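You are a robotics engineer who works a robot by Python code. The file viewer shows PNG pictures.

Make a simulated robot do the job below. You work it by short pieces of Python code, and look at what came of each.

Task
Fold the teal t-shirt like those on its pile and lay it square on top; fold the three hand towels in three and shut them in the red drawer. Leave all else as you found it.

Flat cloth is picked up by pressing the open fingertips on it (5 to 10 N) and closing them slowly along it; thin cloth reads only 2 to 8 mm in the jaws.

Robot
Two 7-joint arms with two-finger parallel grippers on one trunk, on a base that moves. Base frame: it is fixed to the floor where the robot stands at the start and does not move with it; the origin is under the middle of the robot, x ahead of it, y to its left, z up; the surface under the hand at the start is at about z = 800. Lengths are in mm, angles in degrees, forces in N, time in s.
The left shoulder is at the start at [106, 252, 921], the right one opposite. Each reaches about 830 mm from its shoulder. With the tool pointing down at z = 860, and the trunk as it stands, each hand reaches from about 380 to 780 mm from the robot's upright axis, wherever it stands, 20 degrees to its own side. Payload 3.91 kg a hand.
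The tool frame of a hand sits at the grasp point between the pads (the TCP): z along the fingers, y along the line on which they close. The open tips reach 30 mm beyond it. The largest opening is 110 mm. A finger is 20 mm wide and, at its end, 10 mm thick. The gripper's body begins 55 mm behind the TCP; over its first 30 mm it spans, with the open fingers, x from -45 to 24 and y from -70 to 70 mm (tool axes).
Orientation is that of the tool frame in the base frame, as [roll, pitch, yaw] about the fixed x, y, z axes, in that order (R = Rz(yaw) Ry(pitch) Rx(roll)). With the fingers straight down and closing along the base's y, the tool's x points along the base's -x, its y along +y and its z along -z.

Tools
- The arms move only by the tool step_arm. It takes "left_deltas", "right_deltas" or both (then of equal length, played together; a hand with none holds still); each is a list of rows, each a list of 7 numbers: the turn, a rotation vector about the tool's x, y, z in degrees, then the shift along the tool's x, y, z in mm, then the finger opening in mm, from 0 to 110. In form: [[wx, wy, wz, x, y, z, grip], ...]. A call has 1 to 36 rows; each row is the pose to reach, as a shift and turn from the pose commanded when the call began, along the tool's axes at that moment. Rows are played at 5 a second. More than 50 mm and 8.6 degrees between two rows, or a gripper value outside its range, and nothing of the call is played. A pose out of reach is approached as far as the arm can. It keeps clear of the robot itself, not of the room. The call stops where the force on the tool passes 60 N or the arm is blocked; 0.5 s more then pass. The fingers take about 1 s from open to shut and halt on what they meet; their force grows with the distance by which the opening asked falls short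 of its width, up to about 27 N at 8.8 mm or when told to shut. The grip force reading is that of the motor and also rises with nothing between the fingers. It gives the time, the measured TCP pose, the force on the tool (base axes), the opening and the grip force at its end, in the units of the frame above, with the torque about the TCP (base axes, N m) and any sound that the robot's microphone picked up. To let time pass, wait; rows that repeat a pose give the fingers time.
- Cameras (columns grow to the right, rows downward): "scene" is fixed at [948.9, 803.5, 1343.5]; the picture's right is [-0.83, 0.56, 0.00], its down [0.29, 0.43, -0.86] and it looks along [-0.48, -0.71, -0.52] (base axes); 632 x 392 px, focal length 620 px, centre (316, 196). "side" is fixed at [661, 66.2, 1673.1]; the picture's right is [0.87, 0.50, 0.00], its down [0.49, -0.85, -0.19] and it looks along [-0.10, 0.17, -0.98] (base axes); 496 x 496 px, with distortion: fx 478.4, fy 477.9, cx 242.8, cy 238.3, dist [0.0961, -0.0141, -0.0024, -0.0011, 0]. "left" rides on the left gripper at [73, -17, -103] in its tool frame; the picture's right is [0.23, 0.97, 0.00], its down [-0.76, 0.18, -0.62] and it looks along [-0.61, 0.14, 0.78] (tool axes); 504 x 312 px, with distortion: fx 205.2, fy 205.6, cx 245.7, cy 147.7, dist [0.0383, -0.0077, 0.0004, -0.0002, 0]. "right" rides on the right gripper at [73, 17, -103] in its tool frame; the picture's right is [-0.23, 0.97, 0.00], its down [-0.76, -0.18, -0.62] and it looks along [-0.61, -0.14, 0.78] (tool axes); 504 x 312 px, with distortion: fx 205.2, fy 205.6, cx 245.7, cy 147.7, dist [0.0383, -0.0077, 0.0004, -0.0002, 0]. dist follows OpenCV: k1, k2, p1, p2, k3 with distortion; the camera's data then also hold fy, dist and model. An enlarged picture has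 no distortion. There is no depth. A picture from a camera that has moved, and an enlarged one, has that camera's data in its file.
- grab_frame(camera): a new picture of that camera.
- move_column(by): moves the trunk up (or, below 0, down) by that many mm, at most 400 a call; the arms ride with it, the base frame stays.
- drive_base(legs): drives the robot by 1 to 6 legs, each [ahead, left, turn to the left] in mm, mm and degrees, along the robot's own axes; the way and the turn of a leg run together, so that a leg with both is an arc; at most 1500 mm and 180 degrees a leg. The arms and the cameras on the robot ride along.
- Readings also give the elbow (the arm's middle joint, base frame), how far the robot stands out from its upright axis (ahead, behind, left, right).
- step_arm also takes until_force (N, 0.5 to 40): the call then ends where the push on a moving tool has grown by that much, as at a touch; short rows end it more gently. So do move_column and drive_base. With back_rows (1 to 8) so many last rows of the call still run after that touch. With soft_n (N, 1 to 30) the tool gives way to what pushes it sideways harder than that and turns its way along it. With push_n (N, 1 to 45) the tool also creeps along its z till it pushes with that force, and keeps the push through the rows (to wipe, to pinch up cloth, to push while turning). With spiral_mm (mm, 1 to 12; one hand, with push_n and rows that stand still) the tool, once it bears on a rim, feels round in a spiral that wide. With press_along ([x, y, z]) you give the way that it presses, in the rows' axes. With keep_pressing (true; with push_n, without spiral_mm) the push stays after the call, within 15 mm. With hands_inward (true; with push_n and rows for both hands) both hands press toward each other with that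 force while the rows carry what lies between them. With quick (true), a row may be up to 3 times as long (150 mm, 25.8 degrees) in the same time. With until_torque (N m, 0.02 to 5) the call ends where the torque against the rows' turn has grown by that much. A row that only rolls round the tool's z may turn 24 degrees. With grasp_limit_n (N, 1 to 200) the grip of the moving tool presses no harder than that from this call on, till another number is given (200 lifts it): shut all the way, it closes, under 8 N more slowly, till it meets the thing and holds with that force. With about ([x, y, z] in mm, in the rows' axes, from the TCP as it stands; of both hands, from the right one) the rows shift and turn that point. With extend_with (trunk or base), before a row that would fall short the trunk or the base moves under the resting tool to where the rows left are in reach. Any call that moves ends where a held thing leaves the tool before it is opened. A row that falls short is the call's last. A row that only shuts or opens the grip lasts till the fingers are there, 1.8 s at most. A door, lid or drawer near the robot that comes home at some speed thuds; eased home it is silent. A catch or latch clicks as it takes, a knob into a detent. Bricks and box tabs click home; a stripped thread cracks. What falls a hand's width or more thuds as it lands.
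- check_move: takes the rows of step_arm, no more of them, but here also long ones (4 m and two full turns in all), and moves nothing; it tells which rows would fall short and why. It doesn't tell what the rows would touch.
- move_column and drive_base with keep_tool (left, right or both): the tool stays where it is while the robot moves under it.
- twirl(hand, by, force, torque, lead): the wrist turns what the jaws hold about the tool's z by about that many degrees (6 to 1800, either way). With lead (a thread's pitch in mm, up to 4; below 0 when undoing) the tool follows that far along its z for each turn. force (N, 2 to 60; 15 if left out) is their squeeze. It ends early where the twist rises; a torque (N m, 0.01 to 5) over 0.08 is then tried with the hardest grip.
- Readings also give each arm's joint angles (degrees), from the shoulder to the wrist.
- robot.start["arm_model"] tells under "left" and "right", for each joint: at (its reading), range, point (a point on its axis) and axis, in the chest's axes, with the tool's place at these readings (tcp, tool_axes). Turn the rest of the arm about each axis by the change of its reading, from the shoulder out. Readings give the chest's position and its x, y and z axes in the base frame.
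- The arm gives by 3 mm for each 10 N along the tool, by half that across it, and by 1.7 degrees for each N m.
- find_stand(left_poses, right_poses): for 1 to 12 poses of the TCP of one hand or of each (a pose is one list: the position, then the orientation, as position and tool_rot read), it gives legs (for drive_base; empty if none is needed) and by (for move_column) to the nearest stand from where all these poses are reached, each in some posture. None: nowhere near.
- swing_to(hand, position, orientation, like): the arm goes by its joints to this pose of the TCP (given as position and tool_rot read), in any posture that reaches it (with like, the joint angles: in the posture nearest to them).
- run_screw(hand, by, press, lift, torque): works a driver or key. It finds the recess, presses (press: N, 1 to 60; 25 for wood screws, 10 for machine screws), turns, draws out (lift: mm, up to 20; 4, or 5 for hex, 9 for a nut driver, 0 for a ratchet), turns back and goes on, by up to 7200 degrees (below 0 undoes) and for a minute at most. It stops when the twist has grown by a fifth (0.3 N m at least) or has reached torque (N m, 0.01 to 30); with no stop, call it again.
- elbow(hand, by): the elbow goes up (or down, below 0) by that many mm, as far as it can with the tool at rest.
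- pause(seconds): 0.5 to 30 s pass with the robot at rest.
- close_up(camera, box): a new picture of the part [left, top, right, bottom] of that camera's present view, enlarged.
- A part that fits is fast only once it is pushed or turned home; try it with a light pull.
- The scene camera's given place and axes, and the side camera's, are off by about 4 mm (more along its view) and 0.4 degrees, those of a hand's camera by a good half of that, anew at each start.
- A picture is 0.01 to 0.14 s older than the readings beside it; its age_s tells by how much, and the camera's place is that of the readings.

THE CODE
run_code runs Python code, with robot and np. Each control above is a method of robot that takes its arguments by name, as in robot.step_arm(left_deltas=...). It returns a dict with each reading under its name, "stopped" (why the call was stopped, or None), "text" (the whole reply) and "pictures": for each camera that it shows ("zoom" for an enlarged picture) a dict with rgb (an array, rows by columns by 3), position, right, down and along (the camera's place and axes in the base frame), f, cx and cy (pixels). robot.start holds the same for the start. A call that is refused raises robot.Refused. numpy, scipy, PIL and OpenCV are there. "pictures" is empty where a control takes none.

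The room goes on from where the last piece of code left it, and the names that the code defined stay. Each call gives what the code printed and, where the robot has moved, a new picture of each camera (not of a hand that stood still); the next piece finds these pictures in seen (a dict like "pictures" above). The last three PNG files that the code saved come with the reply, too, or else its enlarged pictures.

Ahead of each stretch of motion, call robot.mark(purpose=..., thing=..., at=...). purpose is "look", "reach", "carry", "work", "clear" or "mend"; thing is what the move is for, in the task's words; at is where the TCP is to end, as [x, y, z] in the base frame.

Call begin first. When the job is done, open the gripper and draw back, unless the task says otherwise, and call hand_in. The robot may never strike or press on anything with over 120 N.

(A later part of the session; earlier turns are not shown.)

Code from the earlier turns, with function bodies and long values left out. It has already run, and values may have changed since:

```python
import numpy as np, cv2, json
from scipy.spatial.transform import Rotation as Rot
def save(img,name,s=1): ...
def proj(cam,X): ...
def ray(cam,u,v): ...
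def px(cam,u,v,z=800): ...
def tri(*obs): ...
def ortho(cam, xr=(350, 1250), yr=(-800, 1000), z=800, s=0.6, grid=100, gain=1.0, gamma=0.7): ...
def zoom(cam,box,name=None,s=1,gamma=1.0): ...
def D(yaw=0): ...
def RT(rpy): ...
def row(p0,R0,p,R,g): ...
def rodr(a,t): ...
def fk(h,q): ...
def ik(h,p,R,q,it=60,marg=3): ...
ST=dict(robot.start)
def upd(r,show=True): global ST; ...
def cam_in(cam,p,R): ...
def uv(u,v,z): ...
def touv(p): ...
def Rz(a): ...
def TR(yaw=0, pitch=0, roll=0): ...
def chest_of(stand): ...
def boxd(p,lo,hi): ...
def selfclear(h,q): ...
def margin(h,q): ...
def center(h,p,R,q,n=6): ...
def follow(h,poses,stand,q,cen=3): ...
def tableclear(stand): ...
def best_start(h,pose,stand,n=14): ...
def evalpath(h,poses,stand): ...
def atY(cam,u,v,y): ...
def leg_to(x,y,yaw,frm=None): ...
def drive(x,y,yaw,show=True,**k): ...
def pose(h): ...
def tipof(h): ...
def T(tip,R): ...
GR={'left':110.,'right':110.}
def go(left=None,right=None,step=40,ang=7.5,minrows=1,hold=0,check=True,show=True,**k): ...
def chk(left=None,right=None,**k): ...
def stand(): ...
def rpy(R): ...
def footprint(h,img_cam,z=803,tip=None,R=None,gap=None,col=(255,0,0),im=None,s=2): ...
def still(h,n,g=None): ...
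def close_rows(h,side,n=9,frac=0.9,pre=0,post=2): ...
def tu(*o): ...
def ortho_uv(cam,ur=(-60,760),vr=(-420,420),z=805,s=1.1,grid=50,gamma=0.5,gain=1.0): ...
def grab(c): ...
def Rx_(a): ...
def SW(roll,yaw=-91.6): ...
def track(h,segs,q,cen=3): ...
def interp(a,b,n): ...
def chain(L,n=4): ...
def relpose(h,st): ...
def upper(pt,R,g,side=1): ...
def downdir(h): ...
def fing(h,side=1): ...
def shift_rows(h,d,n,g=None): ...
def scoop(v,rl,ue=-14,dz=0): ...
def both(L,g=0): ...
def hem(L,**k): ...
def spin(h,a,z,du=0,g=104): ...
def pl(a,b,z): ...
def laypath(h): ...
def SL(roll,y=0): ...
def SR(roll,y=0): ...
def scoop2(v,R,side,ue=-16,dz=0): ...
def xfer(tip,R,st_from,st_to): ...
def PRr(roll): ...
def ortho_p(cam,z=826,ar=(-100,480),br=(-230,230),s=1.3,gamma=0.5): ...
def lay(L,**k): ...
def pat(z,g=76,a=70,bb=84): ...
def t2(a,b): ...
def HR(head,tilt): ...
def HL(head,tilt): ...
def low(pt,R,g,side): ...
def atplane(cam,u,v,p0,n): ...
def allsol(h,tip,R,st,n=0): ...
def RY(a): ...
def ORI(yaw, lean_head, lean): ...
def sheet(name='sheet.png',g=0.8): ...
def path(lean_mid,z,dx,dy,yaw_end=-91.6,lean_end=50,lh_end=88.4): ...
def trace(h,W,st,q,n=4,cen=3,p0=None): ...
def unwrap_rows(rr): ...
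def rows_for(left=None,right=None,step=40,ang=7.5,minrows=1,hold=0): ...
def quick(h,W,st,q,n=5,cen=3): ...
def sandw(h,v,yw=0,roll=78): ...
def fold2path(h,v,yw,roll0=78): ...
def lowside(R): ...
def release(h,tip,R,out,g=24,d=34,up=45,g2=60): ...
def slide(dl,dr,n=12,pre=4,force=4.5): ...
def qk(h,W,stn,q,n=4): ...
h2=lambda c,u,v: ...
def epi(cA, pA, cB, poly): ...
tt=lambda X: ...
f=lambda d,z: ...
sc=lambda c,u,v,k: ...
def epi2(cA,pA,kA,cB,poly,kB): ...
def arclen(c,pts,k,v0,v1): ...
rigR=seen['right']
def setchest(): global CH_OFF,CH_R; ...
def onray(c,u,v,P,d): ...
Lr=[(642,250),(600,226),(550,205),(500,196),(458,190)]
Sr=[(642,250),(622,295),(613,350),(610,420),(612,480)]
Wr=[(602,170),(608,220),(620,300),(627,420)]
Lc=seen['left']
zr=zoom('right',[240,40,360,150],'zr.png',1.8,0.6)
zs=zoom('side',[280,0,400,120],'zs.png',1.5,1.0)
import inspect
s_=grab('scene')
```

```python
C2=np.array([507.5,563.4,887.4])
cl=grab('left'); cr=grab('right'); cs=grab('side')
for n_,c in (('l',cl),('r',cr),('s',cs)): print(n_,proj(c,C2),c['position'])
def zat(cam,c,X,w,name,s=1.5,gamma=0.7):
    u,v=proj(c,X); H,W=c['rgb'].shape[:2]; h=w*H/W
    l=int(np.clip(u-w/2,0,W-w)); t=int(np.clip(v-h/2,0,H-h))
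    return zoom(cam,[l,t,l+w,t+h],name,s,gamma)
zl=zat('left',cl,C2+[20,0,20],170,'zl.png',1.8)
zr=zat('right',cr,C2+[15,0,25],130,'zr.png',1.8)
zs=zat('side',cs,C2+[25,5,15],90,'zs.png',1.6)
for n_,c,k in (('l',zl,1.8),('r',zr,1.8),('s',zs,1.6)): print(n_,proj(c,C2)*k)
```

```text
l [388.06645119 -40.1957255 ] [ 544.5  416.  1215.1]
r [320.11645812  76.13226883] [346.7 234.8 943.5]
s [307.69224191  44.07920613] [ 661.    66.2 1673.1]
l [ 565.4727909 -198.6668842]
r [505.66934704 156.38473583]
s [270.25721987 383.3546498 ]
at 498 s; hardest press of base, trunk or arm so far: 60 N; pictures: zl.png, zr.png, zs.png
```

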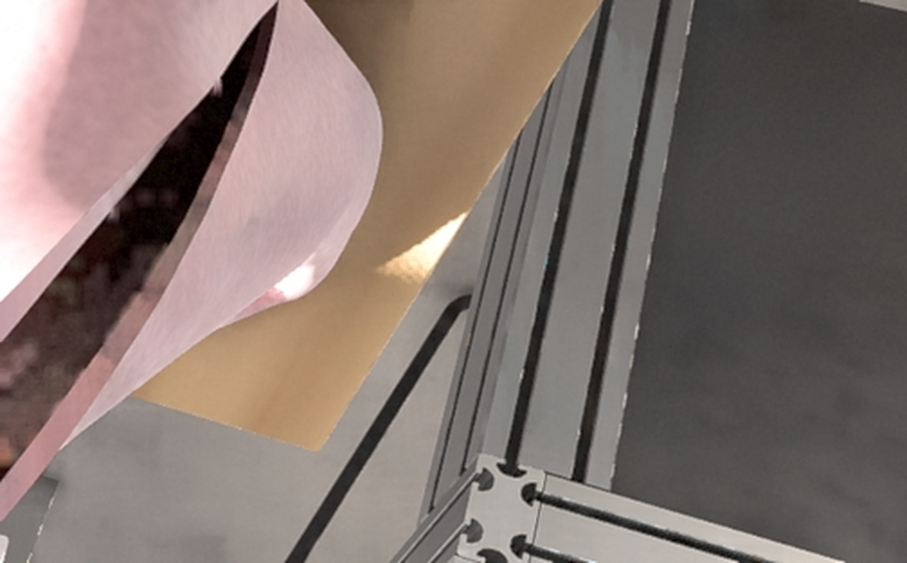

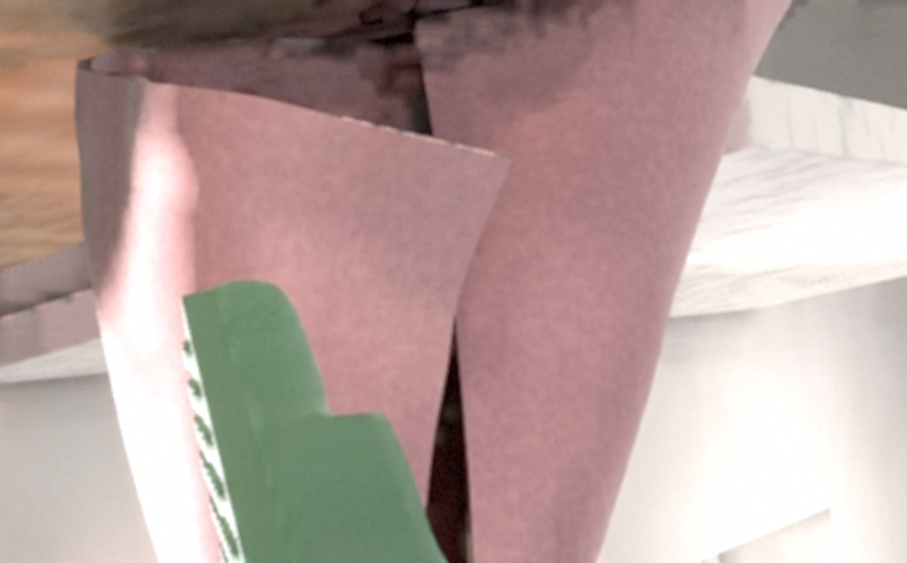

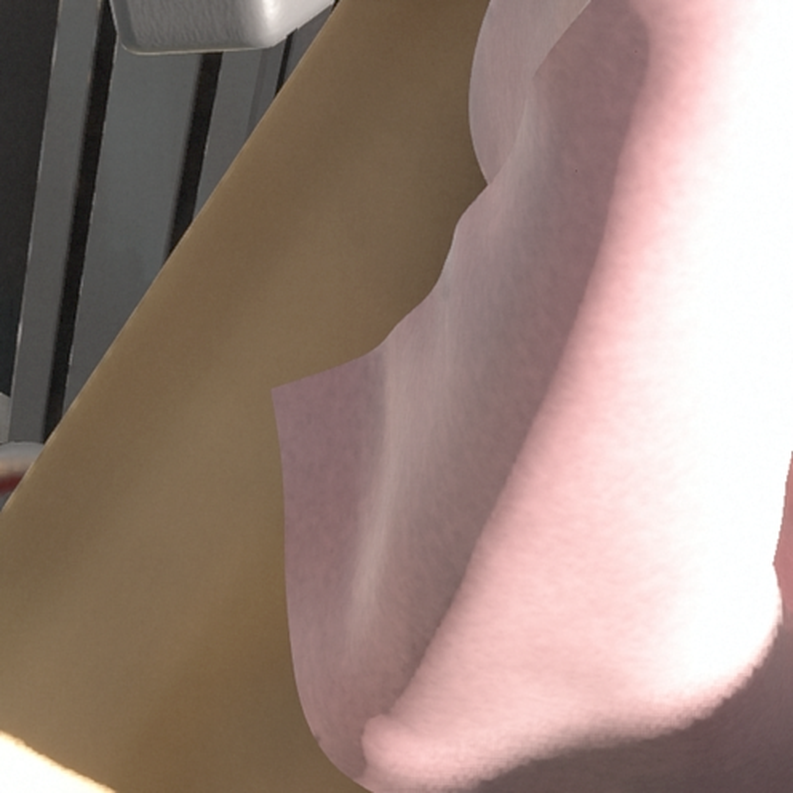

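```python
print(tri(sc(zr,508,157,1.8),sc(zs,273,388,1.6)))
shr=[(508,157),(490,200),(472,250),(458,305),(448,370),(438,440),(428,515),(422,563)]
shs=[(273,388),(325,372),(380,348),(400,322),(430,295),(448,260),(456,228),(487,183),(518,140),(530,100),(534,75)]
P=[]
for p_ in shs:
    X,e=epi2(zs,p_,1.6,zr,shr,1.8); P.append(X); print('short',p_,X,e, np.round(proj(zr,X)*1.8))
print(np.round(np.cumsum(np.linalg.norm(np.diff(P,axis=0),axis=1))))
lor=[(508,157),(430,135),(345,118),(265,98),(200,88),(150,82),(95,70)]
los=[(273,388),(282,450),(285,520),(289,590),(296,660),(308,715),(330,758)]
P2=[]
for p_ in los:
    X,e=epi2(zs,p_,1.6,zr,lor,1.8); P2.append(X); print('long',p_,X,e,np.round(proj(zr,X)*1.8))
print(np.round(np.cumsum(np.linalg.norm(np.diff(P2,axis=0),axis=1))))
```

```text
(array([507.8, 563.5, 887.3]), [0.8, 0.8])
short (273, 388) [512.  551.5 905.5] 0.0 [475. 243.]
short (325, 372) [518.4 560.7 905. ] 0.9 [469. 247.]
short (380, 348) [524.6 572.5 902.9] 1.3 [468. 244.]
short (400, 322) [526.3 579.5 901.6] 0.0 [475. 240.]
short (430, 295) [532.6 572.2 924.6] 0.0 [453. 341.]
short (448, 260) [536.4 563.4 949.6] 0.0 [437. 448.]
short (456, 228) [538.8 553.3 973.7] 0.0 [424. 551.]
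short (487, 183) [541.7 559.8 978. ] 1.9 [430. 565.]
short (518, 140) [544.4 568.  979.1] 3.9 [438. 565.]
short (530, 100) [544.9 573.2 980.7] 6.4 [447. 568.]
short (534, 75) [544.9 575.6 982.3] 8.1 [453. 573.]
[ 11.  25.  32.  57.  84. 110. 118. 127. 132. 135.]
long (273, 388) [508.5 563.2 886.8] 0.1 [501. 155.]
long (282, 450) [515.7 555.2 881.4] 0.2 [451. 141.]
long (285, 520) [522.7 544.8 876.6] 0.1 [396. 128.]
long (289, 590) [530.3 534.1 871.8] 0.1 [337. 116.]
long (296, 660) [537.9 524.3 866.4] 0.2 [280. 102.]
long (308, 715) [545.5 516.9 862.1] 0.0 [230.  93.]
long (330, 758) [553.5 512.8 858.1] 0.0 [188.  86.]
[12. 25. 39. 53. 64. 74.]
at 498 s; hardest press of base, trunk or arm so far: 60 N; pictures: none, as the robot has not moved
```

```python
wl=[(277,0),(270,45),(252,105),(232,165),(205,232),(170,295),(130,352),(95,402),(62,448),(30,485),(0,520)]
for p_ in [(415,17),(424,80),(432,135),(458,330),(464,420),(470,500),(471,560)]:
    X,e=epi2(zr,p_,1.8,zl,wl,1.8); print(p_,X,e,np.round(proj(zl,X)*1.8))
sl=[(275,2),(240,50),(205,100),(165,150),(120,205),(60,275),(0,345)]
for p_ in shr[3:]:
    X,e=epi2(zr,p_,1.8,zl,sl,1.8); print('short',p_,X,e,np.round(proj(zl,X)*1.8))
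save(255*(cl['rgb']/255.)**0.7,'l.png',2); save(255*(cr['rgb']/255.)**0.7,'r.png',2); save(255*(cs['rgb']/255.)**0.7,'s.png',1.6)
```

```text
(415, 17) [559.6 643.9 830.2] 7.0 [264. -20.]
(424, 80) [557.2 634.  849.3] 4.6 [268. -14.]
(432, 135) [555.2 625.6 865.6] 2.5 [272.  -8.]
(458, 330) [549.8 607.  920.2] 0.1 [267.  55.]
(464, 420) [549.1 601.2 944.4] 0.0 [255.  96.]
(470, 500) [548.6 596.6 965.7] 0.0 [241. 138.]
(471, 560) [548.3 591.6 981.4] 0.0 [232. 165.]
short (458, 305) [567.6 642.2 910.9] 0.0 [171. 143.]
short (448, 370) [565.5 626.8 929.4] 0.0 [175. 138.]
short (438, 440) [563.8 612.  948.5] 0.0 [177. 135.]
short (428, 515) [562.7 598.2 968.2] 0.0 [175. 138.]
short (422, 563) [562.3 590.5 980.5] 0.0 [171. 143.]
at 498 s; hardest press of base, trunk or arm so far: 60 N; pictures: l.png, r.png, s.png
```

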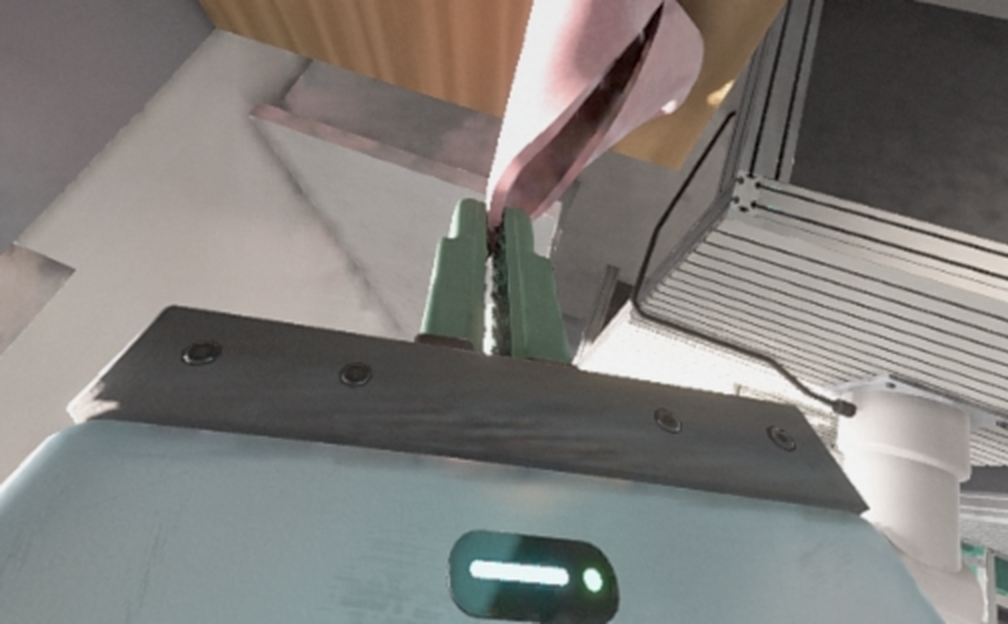

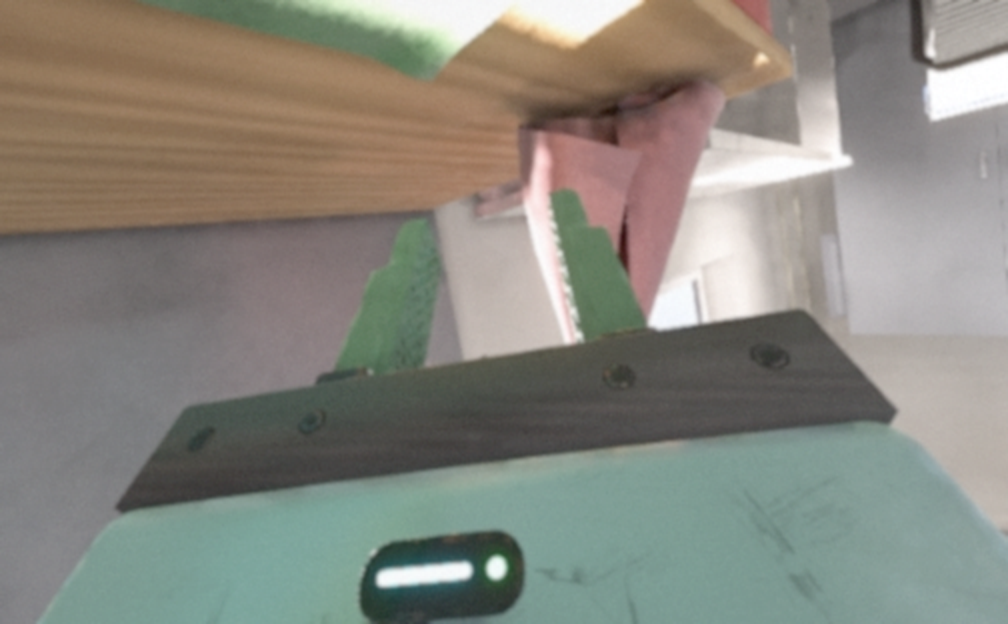

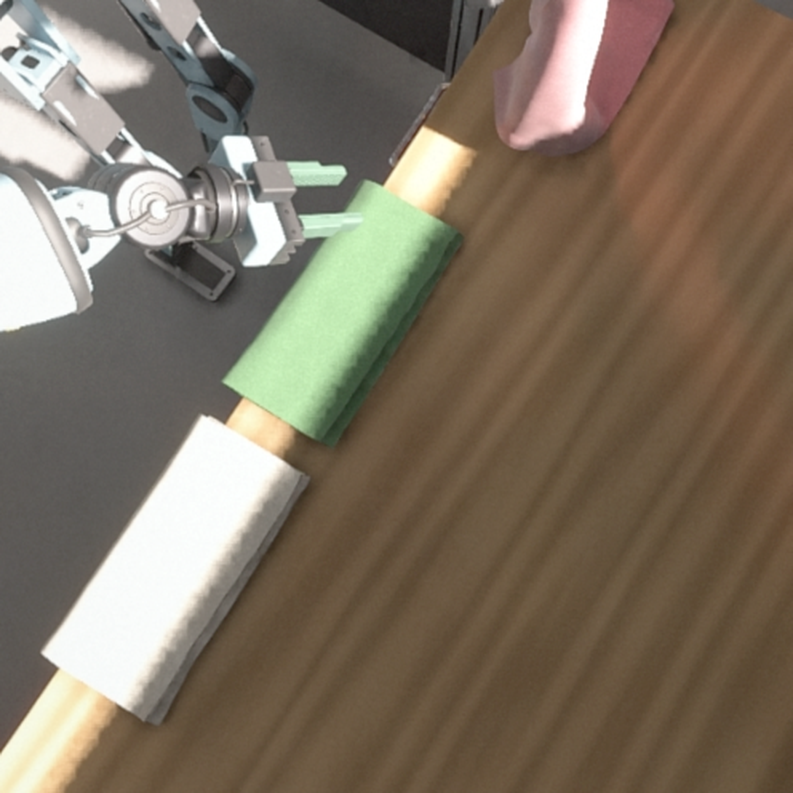

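```python
q0=ST['right_joint angles']
G=np.array([540,552,895.])
for hd,pt,ro in [(-25,65,0),(-30,65,0),(-35,65,0),(-30,65,20),(-30,65,-20),(-35,60,-20),(-35,55,-20),(-40,55,-20),(-40,60,-20),(-35,70,-20)]:
    Rg=TR(hd,pt)*Rot.from_euler('z',ro,degrees=True); d=Rg.apply([0,0,1])
    W=[(np.array([440,470,945.]),TR(10,60),44),(G-d*100,Rg,44),(G,Rg,44)]
    print(hd,pt,ro,np.round(Rg.apply([0,1,0]),2),quick('right',W,stand(),q0))
print(robot.start['arm_model']['right'])
```

```text
-25 65 0 [0.42 0.91 0.  ] (18, 3, 96, [68, -20, -94, 68, -5, -110, 104])
-30 65 0 [0.5  0.87 0.  ] (50, 3, 94, [70, -20, -95, 65, -1, -112, 108])
-35 65 0 [0.57 0.82 0.  ] (68, 3, 94, [72, -20, -98, 65, 5, -112, 112])
-30 65 20 [0.6  0.74 0.31] (50, 3, 87, [71, -20, -96, 65, 1, -112, 128])
-30 65 -20 [ 0.34  0.89 -0.31] (50, 3, 101, [69, -20, -94, 65, -3, -112, 87])
-35 60 -20 [ 0.4   0.87 -0.3 ] (63, 3, 104, [77, -20, -97, 64, 15, -112, 95])
-35 55 -20 [ 0.38  0.88 -0.28] (63, 3, 111, [81, -20, -96, 64, 23, -111, 96])
-40 55 -20 [ 0.45  0.85 -0.28] (11, 3, 110, [75, -20, -90, 68, 11, -110, 91])
-40 60 -20 [ 0.47  0.83 -0.3 ] (20, 3, 105, [67, -20, -85, 67, -4, -111, 86])
-35 70 -20 [ 0.44  0.84 -0.32] (13, 3, 95, [63, -20, -90, 67, -14, -109, 84])
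{'at': [163.02, 21.48, -79.95, 88.13, -58.28, 111.22, -104.15], 'range': [[-66.0, 170.0], [-23.0, 147.0], [-147.0, 147.0], [2.0, 144.0], [-164.0, 164.0], [-115.0, 115.0], [-172.0, 172.0]], 'point': [[20.0, -182.0, 0.0], [20.0, -252.0, 0.0], [47.1, -288.6, 88.9], [108.6, -346.4, 308.1], [111.6, -269.4, 376.1], [100.6, -80.6, 464.8], [136.2, -80.9, 422.9]], 'axis': [[0.0, -1.0, 0.0], [0.9564, 0.0, -0.292], [0.2717, -0.3662, 0.89], [-0.9604, -0.1623, 0.2264], [-0.0526, 0.9038, 0.4247], [-0.7377, 0.2514, -0.6266], [0.6465, -0.0043, -0.7629]], 'slides': [False, False, False, False, False, False, False], 'tcp': [223.5, -81.4, 319.9], 'tool_axes': [[-0.7629, 0.0072, -0.6465], [0.0083, 1.0, 0.0014], [0.6465, -0.0043, -0.7629]]}
at 498 s; hardest press of base, trunk or arm so far: 60 N; pictures: none, as the robot has not moved
```

```python
print(ST['left_elbow'],ST['right_elbow'],{k:v for k,v in ST.items() if 'stands' in k or 'out' in k})
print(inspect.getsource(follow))
ql=ST['left_joint angles']; pl,Rl=pose('left'); tl=tipof('left')
for st in [(-21,470,-1.3),(-60,470,-1.3),(-60,530,-1.3),(-60,570,-1.3),(-50,540,-10),(-80,540,-6)]:
    p0=relpose('right',st); 
    for hd,pt,ro in [(-30,62,-15),(-38,62,-15)]:
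        Rg=TR(hd,pt)*Rot.from_euler('z',ro,degrees=True); d=Rg.apply([0,0,1])
        W=[(np.array([440,490,945.]),TR(10,60),44),(G-d*75,Rg,44),(G,Rg,44)]
        L=[(T(*p0),p0[1])]+[(T(t,R),R) for t,R,g in W]
        w,mg,cl_,qs=follow('right',chain(L,5),st,np.array(q0,float),3)
        print(st,hd,round(w),round(mg),round(cl_),np.round(qs[10]).astype(int).tolist(),np.round(qs[-1]).astype(int).tolist())
    p0=relpose('left',st)
    w,mg,cl_,qs=follow('left',chain([(T(*p0),p0[1]),(pl,Rl)],5),st,np.array(ql,float),3)
    cp,cR=chest_of(st)
    print('   left',round(w),round(mg),round(cl_),np.round(qs[-1]).astype(int).tolist(),np.round(cR@fk('left',qs[-1])[2][3]+cp))
```

```text
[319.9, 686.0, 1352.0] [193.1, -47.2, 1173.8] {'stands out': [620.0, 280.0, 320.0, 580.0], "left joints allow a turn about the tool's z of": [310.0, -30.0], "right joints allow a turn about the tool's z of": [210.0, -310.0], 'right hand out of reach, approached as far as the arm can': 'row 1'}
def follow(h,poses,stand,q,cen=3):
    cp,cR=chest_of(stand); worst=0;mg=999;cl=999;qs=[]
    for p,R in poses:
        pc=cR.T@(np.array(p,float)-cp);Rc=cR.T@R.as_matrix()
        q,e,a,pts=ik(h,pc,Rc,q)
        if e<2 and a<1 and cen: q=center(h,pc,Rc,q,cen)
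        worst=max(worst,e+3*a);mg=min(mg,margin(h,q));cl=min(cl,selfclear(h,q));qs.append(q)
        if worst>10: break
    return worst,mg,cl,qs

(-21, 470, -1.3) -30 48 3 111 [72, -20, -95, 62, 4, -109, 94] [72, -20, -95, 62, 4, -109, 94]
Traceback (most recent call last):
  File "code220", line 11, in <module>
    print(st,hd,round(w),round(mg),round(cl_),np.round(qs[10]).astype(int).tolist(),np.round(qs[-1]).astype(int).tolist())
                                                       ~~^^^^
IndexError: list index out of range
at 498 s; hardest press of base, trunk or arm so far: 60 N; pictures: none, as the robot has not moved
```

```python
for st in [(-21,470,-1.3),(-60,470,-1.3),(-60,530,-1.3),(-60,570,-1.3),(-50,540,-10),(-80,540,-6),(-60,580,-12)]:
    p0=relpose('right',st); 
    for hd,pt,ro in [(-30,62,-15),(-38,62,-15)]:
        Rg=TR(hd,pt)*Rot.from_euler('z',ro,degrees=True); d=Rg.apply([0,0,1])
        W=[(np.array([440,490,945.]),TR(10,60),44),(G-d*65,Rg,44),(G,Rg,44)]
        L=[(T(*p0),p0[1])]+[(T(t,R),R) for t,R,g in W]
        w,mg,cl_,qs=follow('right',chain(L,5),st,np.array(q0,float),3)
        print(st,hd,round(w),round(mg),round(cl_),len(qs),np.round(qs[min(10,len(qs)-1)]).astype(int).tolist(),np.round(qs[-1]).astype(int).tolist())
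    p0=relpose('left',st)
    w,mg,cl_,qs=follow('left',chain([(T(*p0),p0[1]),(pl,Rl)],5),st,np.array(ql,float),3)
    cp,cR=chest_of(st)
    print('   left',round(w),round(mg),round(cl_),np.round(qs[-1]).astype(int).tolist(),np.round(cR@fk('left',qs[-1])[2][3]+cp))
```

```text
(-21, 470, -1.3) -30 45 3 113 11 [73, -20, -96, 61, 6, -108, 95] [73, -20, -96, 61, 6, -108, 95]
(-21, 470, -1.3) -38 80 3 112 11 [75, -20, -97, 58, 11, -112, 99] [75, -20, -97, 58, 11, -112, 99]
   left 0 19 138 [125, 0, -113, 65, 87, -96, 140] [ 321.  686. 1355.]
(-60, 470, -1.3) -30 55 3 135 11 [75, -20, -94, 54, 6, -101, 93] [75, -20, -94, 54, 6, -101, 93]
(-60, 470, -1.3) -38 18 3 134 10 [74, -20, -92, 58, 5, -100, 93] [74, -20, -92, 58, 5, -100, 93]
   left 0 19 138 [120, -4, -110, 50, 82, -96, 131] [ 287.  660. 1328.]
(-60, 530, -1.3) -30 0 7 133 16 [65, -16, -81, 61, -12, -101, 83] [70, -16, -87, 49, -3, -90, 88]
(-60, 530, -1.3) -38 16 3 131 11 [73, -20, -90, 53, 4, -103, 93] [73, -20, -90, 53, 4, -103, 93]
   left 0 5 134 [113, -18, -98, 27, 69, -99, 123] [ 270.  640. 1292.]
(-60, 570, -1.3) -30 0 13 129 16 [58, -10, -72, 71, -23, -101, 74] [62, -9, -73, 60, -18, -91, 79]
(-60, 570, -1.3) -38 0 7 130 16 [64, -16, -76, 59, -15, -105, 83] [70, -14, -84, 49, -4, -94, 89]
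   left 23 3 132 [111, -20, -90, 28, 60, -101, 124] [ 266.  669. 1284.]
(-50, 540, -10) -30 14 3 131 11 [69, -20, -90, 61, -4, -98, 85] [69, -20, -90, 61, -4, -98, 85]
(-50, 540, -10) -38 69 3 133 11 [73, -20, -94, 57, 4, -105, 93] [73, -20, -94, 57, 4, -105, 93]
   left 0 17 138 [122, -2, -115, 53, 88, -98, 139] [ 322.  688. 1341.]
(-80, 540, -6) -30 10 3 138 15 [72, -20, -90, 54, 0, -94, 87] [72, -20, -90, 44, 0, -85, 87]
(-80, 540, -6) -38 54 3 141 11 [76, -20, -95, 51, 9, -100, 94] [76, -20, -95, 51, 9, -100, 94]
   left 0 7 138 [113, -16, -103, 22, 73, -98, 121] [ 262.  632. 1291.]
(-60, 580, -12) -30 1 3 135 16 [68, -18, -87, 61, -7, -95, 82] [70, -20, -90, 46, -3, -82, 85]
(-60, 580, -12) -38 44 3 135 11 [75, -20, -96, 56, 7, -101, 92] [75, -20, -96, 56, 7, -101, 92]
   left 0 15 138 [119, -8, -113, 40, 85, -100, 134] [ 308.  679. 1320.]
at 498 s; hardest press of base, trunk or arm so far: 60 N; pictures: none, as the robot has not moved
```

```python
def RG(hd,pt,ro): return TR(hd,pt)*Rot.from_euler('z',ro,degrees=True)
for h1,h2,pt,ro in [(-10,-25,62,-15),(-15,-25,62,-15),(-18,-28,62,-15),(-15,-28,68,-15),(-15,-28,55,-15)]:
    R1=RG(h1,pt,ro);R2=RG(h2,pt,ro)
    W=[(np.array([430,470,950.]),TR(15,60),44),(np.array([482,575,925.]),R1,44),(np.array([519,566,906.]),RG((h1+h2)/2,pt,ro),44),(G,R2,44)]
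    print(h1,h2,pt,np.round(R2.apply([0,1,0]),2),quick('right',W,stand(),q0))
    chk(right=W)
```

```text
-10 -25 62 [ 0.3   0.93 -0.23] (4, 3, 120, [68, -20, -90, 51, -4, -92, 88])
12 right hand would fall short: row 11, 12 (row 11: the arm would meet the robot's body; short by 12.0 mm and 2.0 degrees; the last pose is in reach with the trunk moved by -100.0 mm; with extend_with the robot looks for a place from which the rows are in reach)
-15 -25 62 [ 0.3   0.93 -0.23] (4, 3, 119, [68, -20, -90, 51, -4, -92, 88])
11 right hand would fall short: row 10, 11 (row 10: the arm would meet the robot's body; short by 20.0 mm and 2.0 degrees; the last pose is in reach with the trunk moved by -100.0 mm; with extend_with the robot looks for a place from which the rows are in reach)
-18 -28 62 [ 0.35  0.91 -0.23] (11, 3, 116, [69, -20, -90, 52, -3, -94, 89])
11 right hand would fall short: row 9, 10, 11 (row 9: the arm would meet the robot's body; short by 3.0 mm and 1.0 degrees; no clear posture reaches the last pose from here; it does with the base 71.0 mm ahead and 71.0 to the left; it does with the tool turned by [9.0, 10.0, 7.0] degrees about the base axes; with extend_with the robot looks for a place from which the rows are in reach)
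-15 -28 68 [ 0.37  0.9  -0.24] (12, 3, 110, [65, -20, -90, 53, -12, -94, 88])
11 right hand would fall short: row 9, 10, 11 (row 9: the arm would meet the robot's body; short by 3.0 mm and 1.0 degrees; no clear posture reaches the last pose from here; it does with the base 71.0 mm ahead and 71.0 to the left; it does with the tool turned by [7.0, 1.0, 13.0] degrees about the base axes; with extend_with the robot looks for a place from which the rows are in reach)
-15 -28 55 [ 0.32  0.92 -0.21] (8, 3, 126, [72, -20, -90, 51, 7, -92, 89])
11 right hand would fall short: row 10, 11 (row 10: the arm would meet the robot's body; short by 23.0 mm and 3.0 degrees; the last pose is in reach with the trunk moved by -100.0 mm; with extend_with the robot looks for a place from which the rows are in reach)
at 498 s; hardest press of base, trunk or arm so far: 60 N; pictures: scene, side
```

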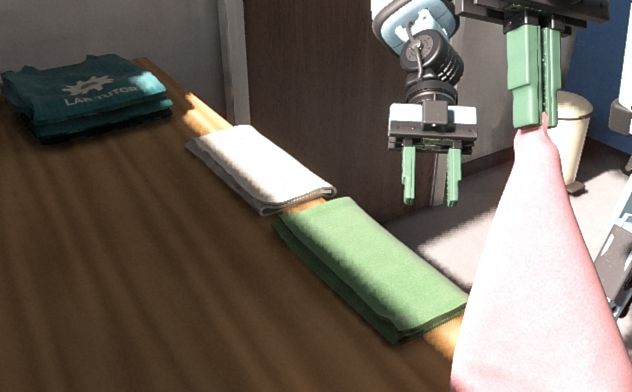

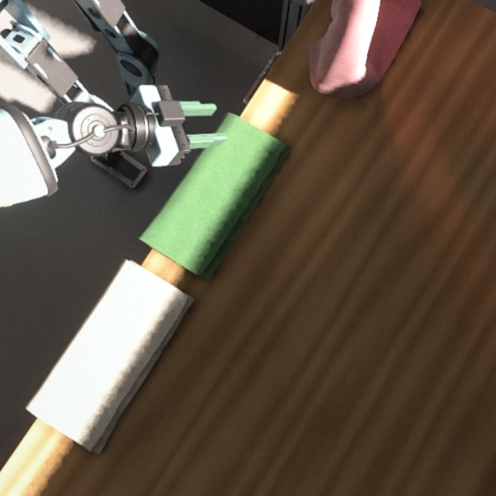

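```python
for st in [(-21,545,-1.3),(-15,555,-1.3),(-21,560,-3),(-30,560,-3)]:
    p0=relpose('right',st); 
    for hd,pt,ro in [(-30,62,-15),(-36,62,-15)]:
        Rg=RG(hd,pt,ro); d=Rg.apply([0,0,1])
        W=[(np.array([435,510,948.]),TR(5,60),44),(G-d*65,RG(hd+8,pt,ro),44),(G,Rg,44)]
        L=[(T(*p0),p0[1])]+[(T(t,R),R) for t,R,g in W]
        w,mg,cl_,qs=follow('right',chain(L,5),st,np.array(q0,float),3)
        print(st,hd,round(w),round(mg),round(cl_),len(qs),np.round(qs[min(10,len(qs)-1)]).astype(int).tolist(),np.round(qs[-1]).astype(int).tolist())
    p0=relpose('left',st)
    w,mg,cl_,qs=follow('left',chain([(T(*p0),p0[1]),(pl,Rl)],5),st,np.array(ql,float),3)
    cp,cR=chest_of(st)
    print('   left',round(w),round(mg),round(cl_),np.round(qs[-1]).astype(int).tolist(),np.round(cR@fk('left',qs[-1])[2][3]+cp),tableclear(st))
# dry run with check_move: same motion relative to the robot
st=(-18,552,-1.3)
t_,R_=xfer(tl,Rl,st,stand()); chk(left=[(t_,R_,0)])
Rg=RG(-33,62,-15); d=Rg.apply([0,0,1])
W=[(np.array([435,510,948.]),TR(5,60),44),(G-d*65,RG(-26,62,-15),44),(G,Rg,44)]
chk(right=[xfer(t,R,st,stand())+(g,) for t,R,g in W])
```

```text
(-21, 545, -1.3) -30 0 12 101 16 [49, -10, -69, 81, -32, -99, 65] [56, -11, -71, 65, -25, -96, 76]
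(-21, 545, -1.3) -36 0 9 97 16 [51, -14, -69, 74, -31, -103, 70] [62, -14, -77, 57, -16, -100, 84]
   left 0 10 131 [119, -13, -108, 46, 83, -100, 136] [ 313.  683. 1324.] 472.68652764243643
(-15, 555, -1.3) -30 0 13 93 16 [46, -9, -67, 85, -35, -99, 63] [53, -10, -67, 69, -30, -96, 73]
(-15, 555, -1.3) -36 0 10 89 16 [48, -13, -66, 77, -36, -102, 67] [57, -13, -71, 62, -24, -100, 80]
   left 0 9 130 [119, -14, -107, 46, 82, -101, 136] [ 317.  686. 1322.] 466.96808333943
(-21, 560, -3) -30 0 13 104 16 [50, -8, -70, 83, -31, -99, 65] [55, -10, -70, 66, -26, -95, 75]
(-21, 560, -3) -36 0 10 102 16 [51, -13, -69, 76, -32, -102, 69] [60, -13, -75, 59, -19, -99, 82]
   left 0 9 131 [119, -14, -108, 45, 83, -100, 136] [ 316.  685. 1322.] 469.74601471707405
(-30, 560, -3) -30 0 12 113 16 [52, -8, -71, 81, -28, -99, 67] [58, -11, -72, 64, -23, -94, 77]
(-30, 560, -3) -36 0 9 111 16 [53, -13, -71, 74, -28, -101, 71] [63, -14, -78, 56, -15, -97, 84]
   left 0 8 132 [117, -15, -106, 40, 80, -101, 133] [ 306.  677. 1313.] 478.74250575243724
3 every row is in reach
12 every row is in reach
at 498 s; hardest press of base, trunk or arm so far: 60 N; pictures: scene, side
```

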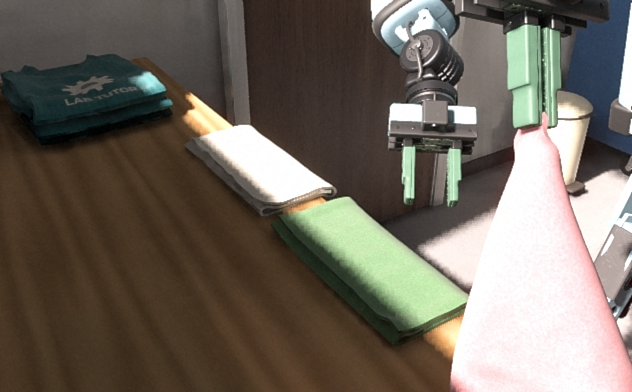

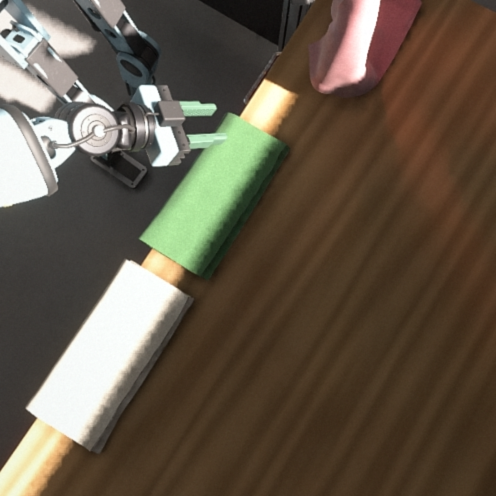

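```python
robot.mark(purpose='reach',thing='pink hand towel',at=[516,566,909])
drive(-21,552,-1.3,keep_tool='left')
print(tipof('left'),tipof('right'))
Rg=RG(-33,62,-15); d=Rg.apply([0,0,1])
W=[(np.array([435,510,948.]),TR(5,60),44),(G-d*72,RG(-27,62,-15),44)]
print(W[-1][0])
go(right=W)
```

```text
t 500.2 stopped: None
  left [568.0, 527.4, 1166.8] [-162.1, 32.2, -94.3] F [0.4, 0.4, -1.2] gap 4.6 gf 5.0 q [121, -14, -112, 46, 87, -98, 136] elb [309.0, 676.1, 1331.0]
  right [441.6, 388.8, 950.6] [179.6, 57.9, -130.6] F [0.0, 0.1, -0.4] gap 43.0 gf 0.0 q [87, 55, -106, 116, 20, -17, 55] elb [194.0, 22.1, 1173.9]
  base [-20.7, 536.8, -1.1] chest [-17.4, 535.8, 1244.1] bow 12.5 travel [-492.0, 22.0]
[ 578.3  541.9 1142.6] [458.  408.2 934.7]
[486.68384454 586.6239162  928.80195252]
t 503.1 stopped: None
  left [567.9, 527.6, 1166.8] [-162.1, 32.2, -94.3] F [0.7, 0.6, -1.2] gap 4.6 gf 5.1 q [121, -14, -112, 46, 87, -98, 136] elb [309.0, 676.1, 1331.0]
  right [462.6, 598.8, 942.9] [-154.0, 58.5, -177.2] F [0.0, 0.0, -0.3] gap 43.0 gf 0.1 q [65, -11, -86, 75, -9, -108, 84] elb [254.0, 373.1, 1045.8]
  base [-20.7, 536.9, -1.1] chest [-17.7, 536.1, 1244.2] bow 12.5 travel [-492.0, 22.0]
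at 503 s; hardest press of base, trunk or arm so far: 60 N; pictures: scene, right, side
```

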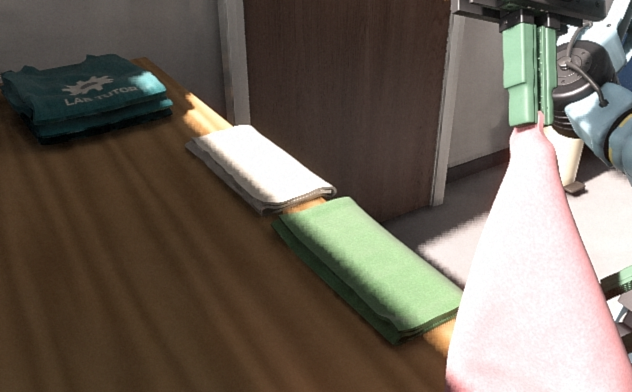

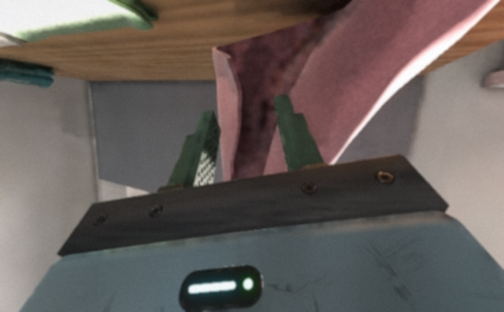

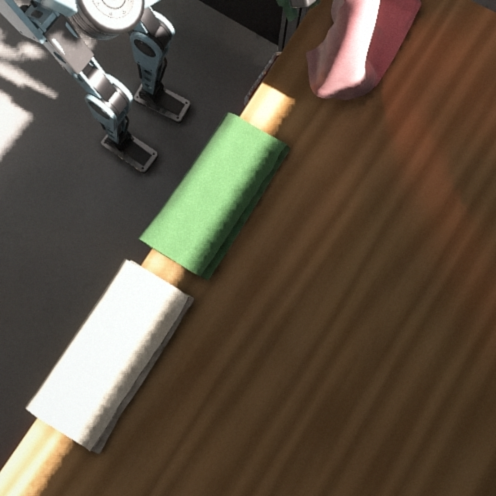

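```python
cr=grab('right'); cs=grab('side')
zr_prev,zs_prev=zr,zs
zr=zoom('right',[170,20,370,200],'zr.png',1.8,0.6)
zs=zoom('side',[270,0,360,90],'zs.png',1.6,0.7)
print(zr['rgb'].shape)
for X in [C2,[524,573,903],[532.6,572,925],[536,563,950],[530,534,872],G]:
    print(X,np.round(proj(zr,X)*1.8),np.round(proj(zs,X)*1.6))
print(fing('right',1),fing('right',-1),np.round(proj(zr,fing('right',1))*1.8),np.round(proj(zr,fing('right',-1))*1.8),np.round(proj(zs,fing('right',-1))*1.6))
```

```text
(313, 504, 3)
[507.5 563.4 887.4] [337. 132.] [332. 384.]
[524, 573, 903] [394. 200.] [437. 338.]
[532.6, 572, 925] [401. 279.] [491. 295.]
[536, 563, 950] [377. 358.] [507. 260.]
[530, 534, 872] [291. 102.] [350. 590.]
[540. 552. 895.] [356. 182.] [452. 480.]
[493.28254572 606.49356413 923.87546166] [479.11745428 567.10643587 933.72453834] [469. 276.] [288. 313.] [243. 163.]
at 504 s; hardest press of base, trunk or arm so far: 60 N; pictures: zr.png, zs.png
```

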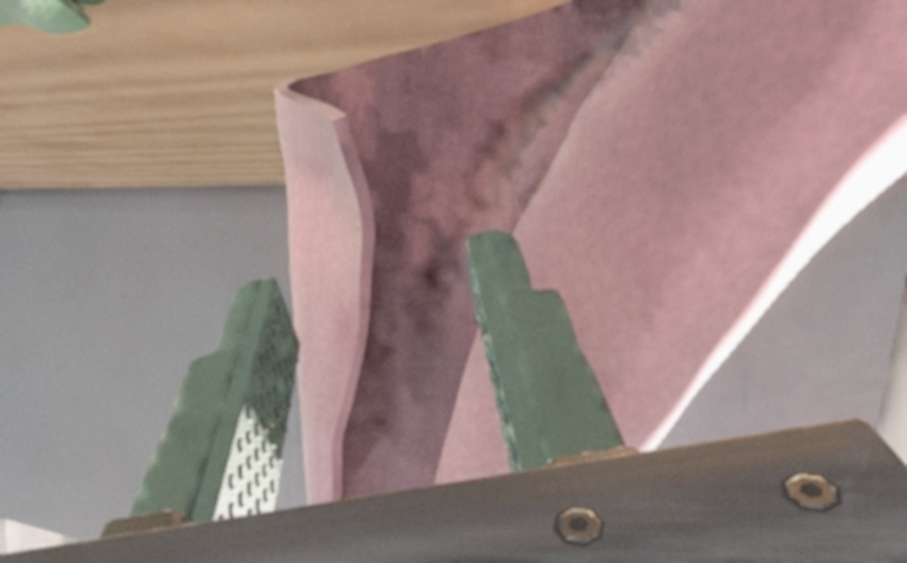

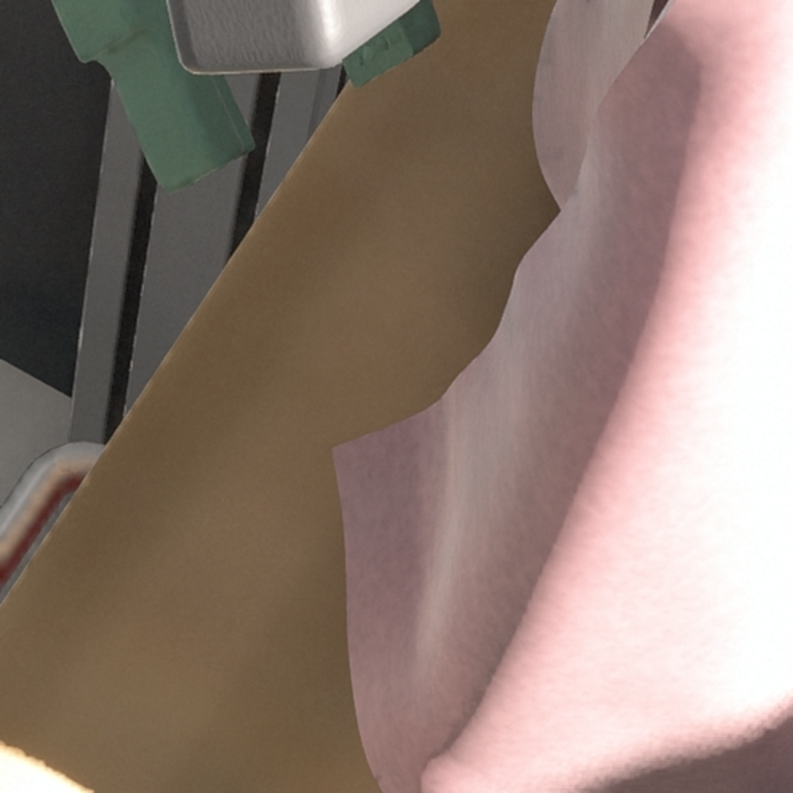

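```python
C2,e=tri(sc(zr,338,118,1.8),sc(zs,333,447,1.6)); print(C2,e)
p,R=pose('right'); tl_=lambda X: np.round(R.inv().apply(np.array(X)-tipof('right')),1)
print('corner in tool',tl_(C2))
shr=[(338,118),(345,155),(357,195),(364,240),(363,290),(357,350),(347,405),(338,450),(337,495)]
shs=[(333,447),(385,430),(440,402),(460,375),(490,345),(506,305),(517,268),(548,222),(578,175),(590,135),(596,108)]
for p_ in shr:
    X,e=epi2(zr,p_,1.8,zs,shs,1.6); print('short',p_,X,e,tl_(X),np.round(proj(zs,X)*1.6))
lor=[(338,118),(318,106),(296,98),(280,92)]
los=[(333,447),(343,510),(346,580),(349,650),(357,720),(370,770)]
for p_ in los:
    X,e=epi2(zs,p_,1.6,zr,lor,1.8); print('long',p_,X,e,tl_(X))
print('G',tl_(G))
```

```text
[514.3 557.4 880.9] [2.2, 2.2]
corner in tool [26.9 -6.7 56.4]
short (338, 118) [516.4 558.5 881.5] 0.1 [25.3 -5.1 57.3] [355. 439.]
short (345, 155) [522.  557.8 890.2] 0.1 [15.  -5.9 57.9] [383. 430.]
short (357, 195) [528.4 558.7 900.6] 0.0 [ 2.7 -5.4 57.7] [421. 411.]
short (364, 240) [533.3 558.9 913.4] 0.0 [-10.7  -6.5  55.5] [453. 384.]
short (363, 290) [537.3 556.7 928.7] 0.1 [-25.8 -10.7  52.3] [479. 356.]
short (357, 350) [540.4 553.5 948.6] 0.0 [-44.3 -17.2  46.7] [503. 315.]
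short (347, 405) [541.6 549.5 967.9] 0.0 [-61.3 -24.9  40.2] [516. 272.]
short (338, 450) [544.6 544.6 985.1] 0.0 [-77.4 -32.3  36.4] [534. 242.]
short (337, 495) [ 548.   542.6 1003.2] 0.0 [-94.6 -37.2  31.4] [565. 196.]
long (333, 447) [513.1 555.9 879.8] 0.0 [28.5 -8.2 56.6]
long (343, 510) [520.9 547.  875.7] 0.0 [ 28.2 -12.9  68.2]
long (346, 580) [528.2 536.1 871.2] 0.0 [ 28.5 -19.4  80.4]
long (349, 650) [535.8 525.5 866.8] 0.4 [ 28.5 -25.6  92.7]
long (357, 720) [545.2 516.6 862.8] 2.4 [ 27.3 -29.7 105.5]
long (370, 770) [553.  510.3 859.9] 3.3 [ 25.8 -32.3 115.5]
G [ 1.6 -6.4 72.1]
at 504 s; hardest press of base, trunk or arm so far: 60 N; pictures: none, as the robot has not moved
```

```python
t0=tipof('right'); R0=pose('right')[1]
G2=t0+R0.apply([1.0,-10.5,81])
Rg=RG(-33,62,-15)
mid=t0+R0.apply([0.5,-3,45])
W=[(mid,RG(-29,62,-15),44),(G2,Rg,44)]
print(G2); chk(right=W,step=25)
robot.mark(purpose='reach',thing='pink hand towel',at=[float(x) for x in T(G2,Rg)])
go(right=W,step=22)
zr=zoom('right',[150,20,370,220],'zr.png',1.8,0.6)
zs=zoom('side',[270,0,360,90],'zs.png',1.6,0.7)
```

```text
[545.95384038 544.7233272  892.3132604 ]
4 every row is in reach
t 505.1 stopped: None
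  left [568.4, 528.2, 1166.7] [-162.1, 32.2, -94.3] F [0.7, 0.8, -1.4] gap 4.6 gf 5.3 q [121, -14, -112, 46, 87, -98, 136] elb [309.0, 676.1, 1331.0]
  right [524.1, 560.2, 906.7] [-153.8, 58.4, 177.0] F [-0.3, 0.4, -0.3] gap 43.0 gf 0.1 q [65, -12, -83, 59, -10, -98, 86] elb [255.2, 375.9, 1048.9]
  base [-20.7, 537.0, -1.1] chest [-17.4, 536.6, 1244.2] bow 12.5 travel [-492.0, 22.0]
at 505 s; hardest press of base, trunk or arm so far: 60 N; pictures: scene, right, side, zr.png, zs.png
```

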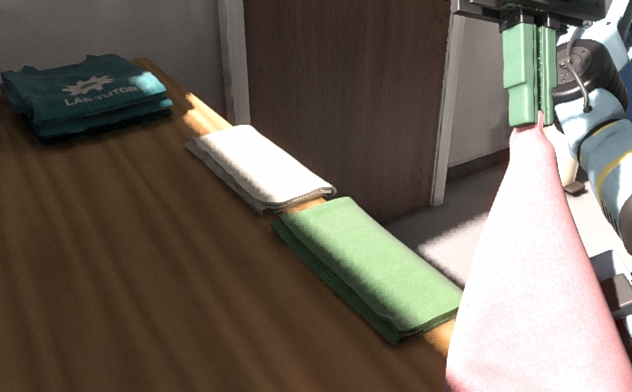

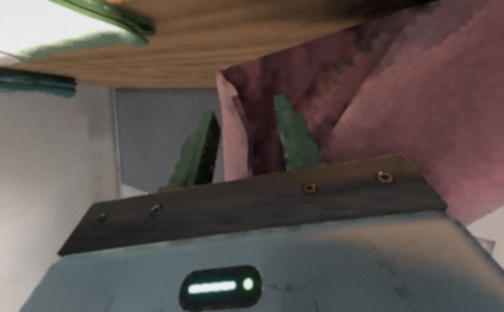

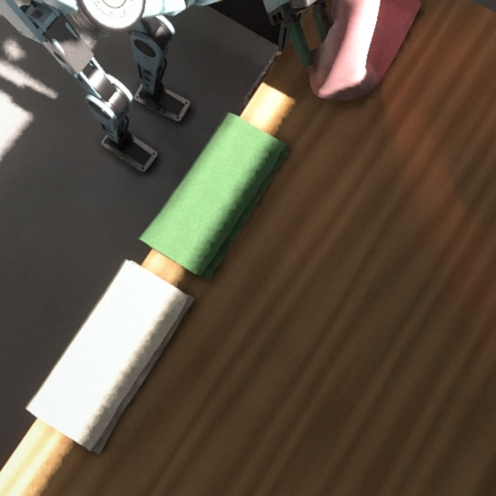

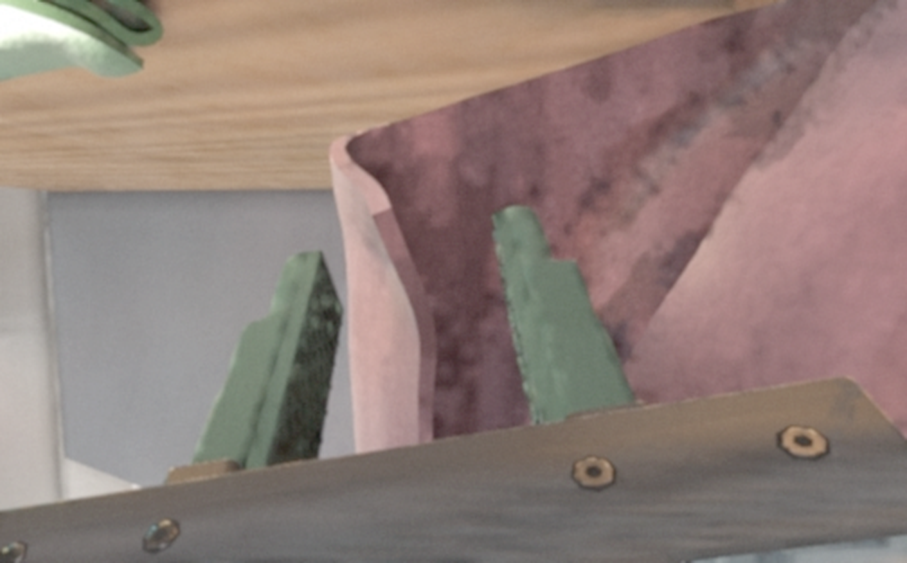

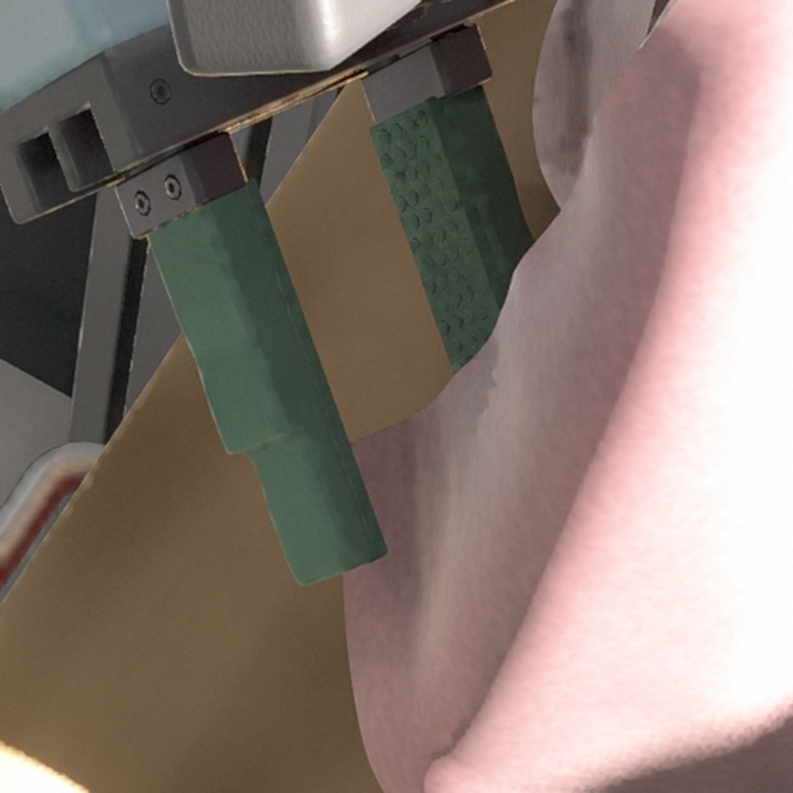

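```python
r=robot.step_arm(right_deltas=[[0,0,0,0,-0.3*i,0,44*(1-i/6)] for i in range(1,7)]+[[0,0,0,0,-1.8,0,0]]*2); GR['right']=0; upd(r)
print(tipof('left'),tipof('right'),np.linalg.norm(tipof('left')-tipof('right')))
ql=ST['left_joint angles']; qr=ST['right_joint angles']
WL=[(np.array([545,600,1180.]),TR(87,10,-12),0),(np.array([500,660,1210.]),TR(88,-15,-5),0),(np.array([455,700,1228.]),TR(88,-32,0),0),(np.array([415,712,1232.]),TR(88.4,-40,0),0)]
WR=[(np.array([520,530,945.]),RG(0,55,-8),0),(np.array([485,500,1025.]),TR(35,40),0),(np.array([450,475,1120.]),TR(65,20),0),(np.array([408,460,1230.]),SR(0),0)]
trace('left',WL,stand(),ql); trace('right',WR,stand(),qr)
chk(left=WL,right=WR)
zr=zoom('right',[150,20,370,220],'zr.png',1.8,0.6)
```

```text
t 512.1 stopped: None
  left [568.3, 528.3, 1166.6] [-162.1, 32.2, -94.3] F [0.5, 0.9, -1.3] gap 4.6 gf 5.3 q [121, -14, -112, 46, 87, -98, 136] elb [309.0, 676.1, 1331.0]
  right [523.4, 558.6, 906.7] [-153.8, 58.4, 177.1] F [-0.2, 0.3, -0.3] gap 3.0 gf 20.4 q [65, -11, -83, 60, -10, -98, 86] elb [255.3, 372.9, 1048.0]
  base [-20.7, 537.0, -1.1] chest [-17.4, 536.7, 1244.2] bow 12.5 travel [-492.0, 22.0]
[ 578.6  542.8 1142.4] [545.6 544.2 892.6] 251.97420502900695
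   0 [120, -12, -109, 47, 84, -99, 136] clr 131 elb [ 313.  680. 1327.]
   4 [127, 11, -103, 70, 100, -92, 144] clr 150 elb [ 313.  812. 1374.]
   8 [126, 34, -94, 85, 114, -86, 142] clr 180 elb [ 280.  941. 1355.]
   12 [120, 49, -85, 93, 125, -84, 138] clr 201 elb [ 241. 1012. 1316.]
   16 [115, 58, -79, 103, 129, -80, 139] clr 202 elb [ 207. 1049. 1290.]
  err 0 marg 11 clear 131
   0 [65, -12, -82, 60, -10, -98, 86] clr 141 elb [ 256.  373. 1048.]
   4 [64, 12, -77, 101, 0, -87, 68] clr 171 elb [ 261.  233. 1038.]
   8 [76, 29, -67, 114, 46, -76, 41] clr 186 elb [ 272.  137. 1113.]
   12 [100, 29, -71, 103, 89, -88, 7] clr 193 elb [ 300.  137. 1234.]
   16 [132, 21, -93, 90, 118, -97, -19] clr 146 elb [ 277.  185. 1398.]
  err 0 marg 11 clear 141
18 every row is in reach
at 512 s; hardest press of base, trunk or arm so far: 60 N; pictures: scene, right, side, zr.png
```

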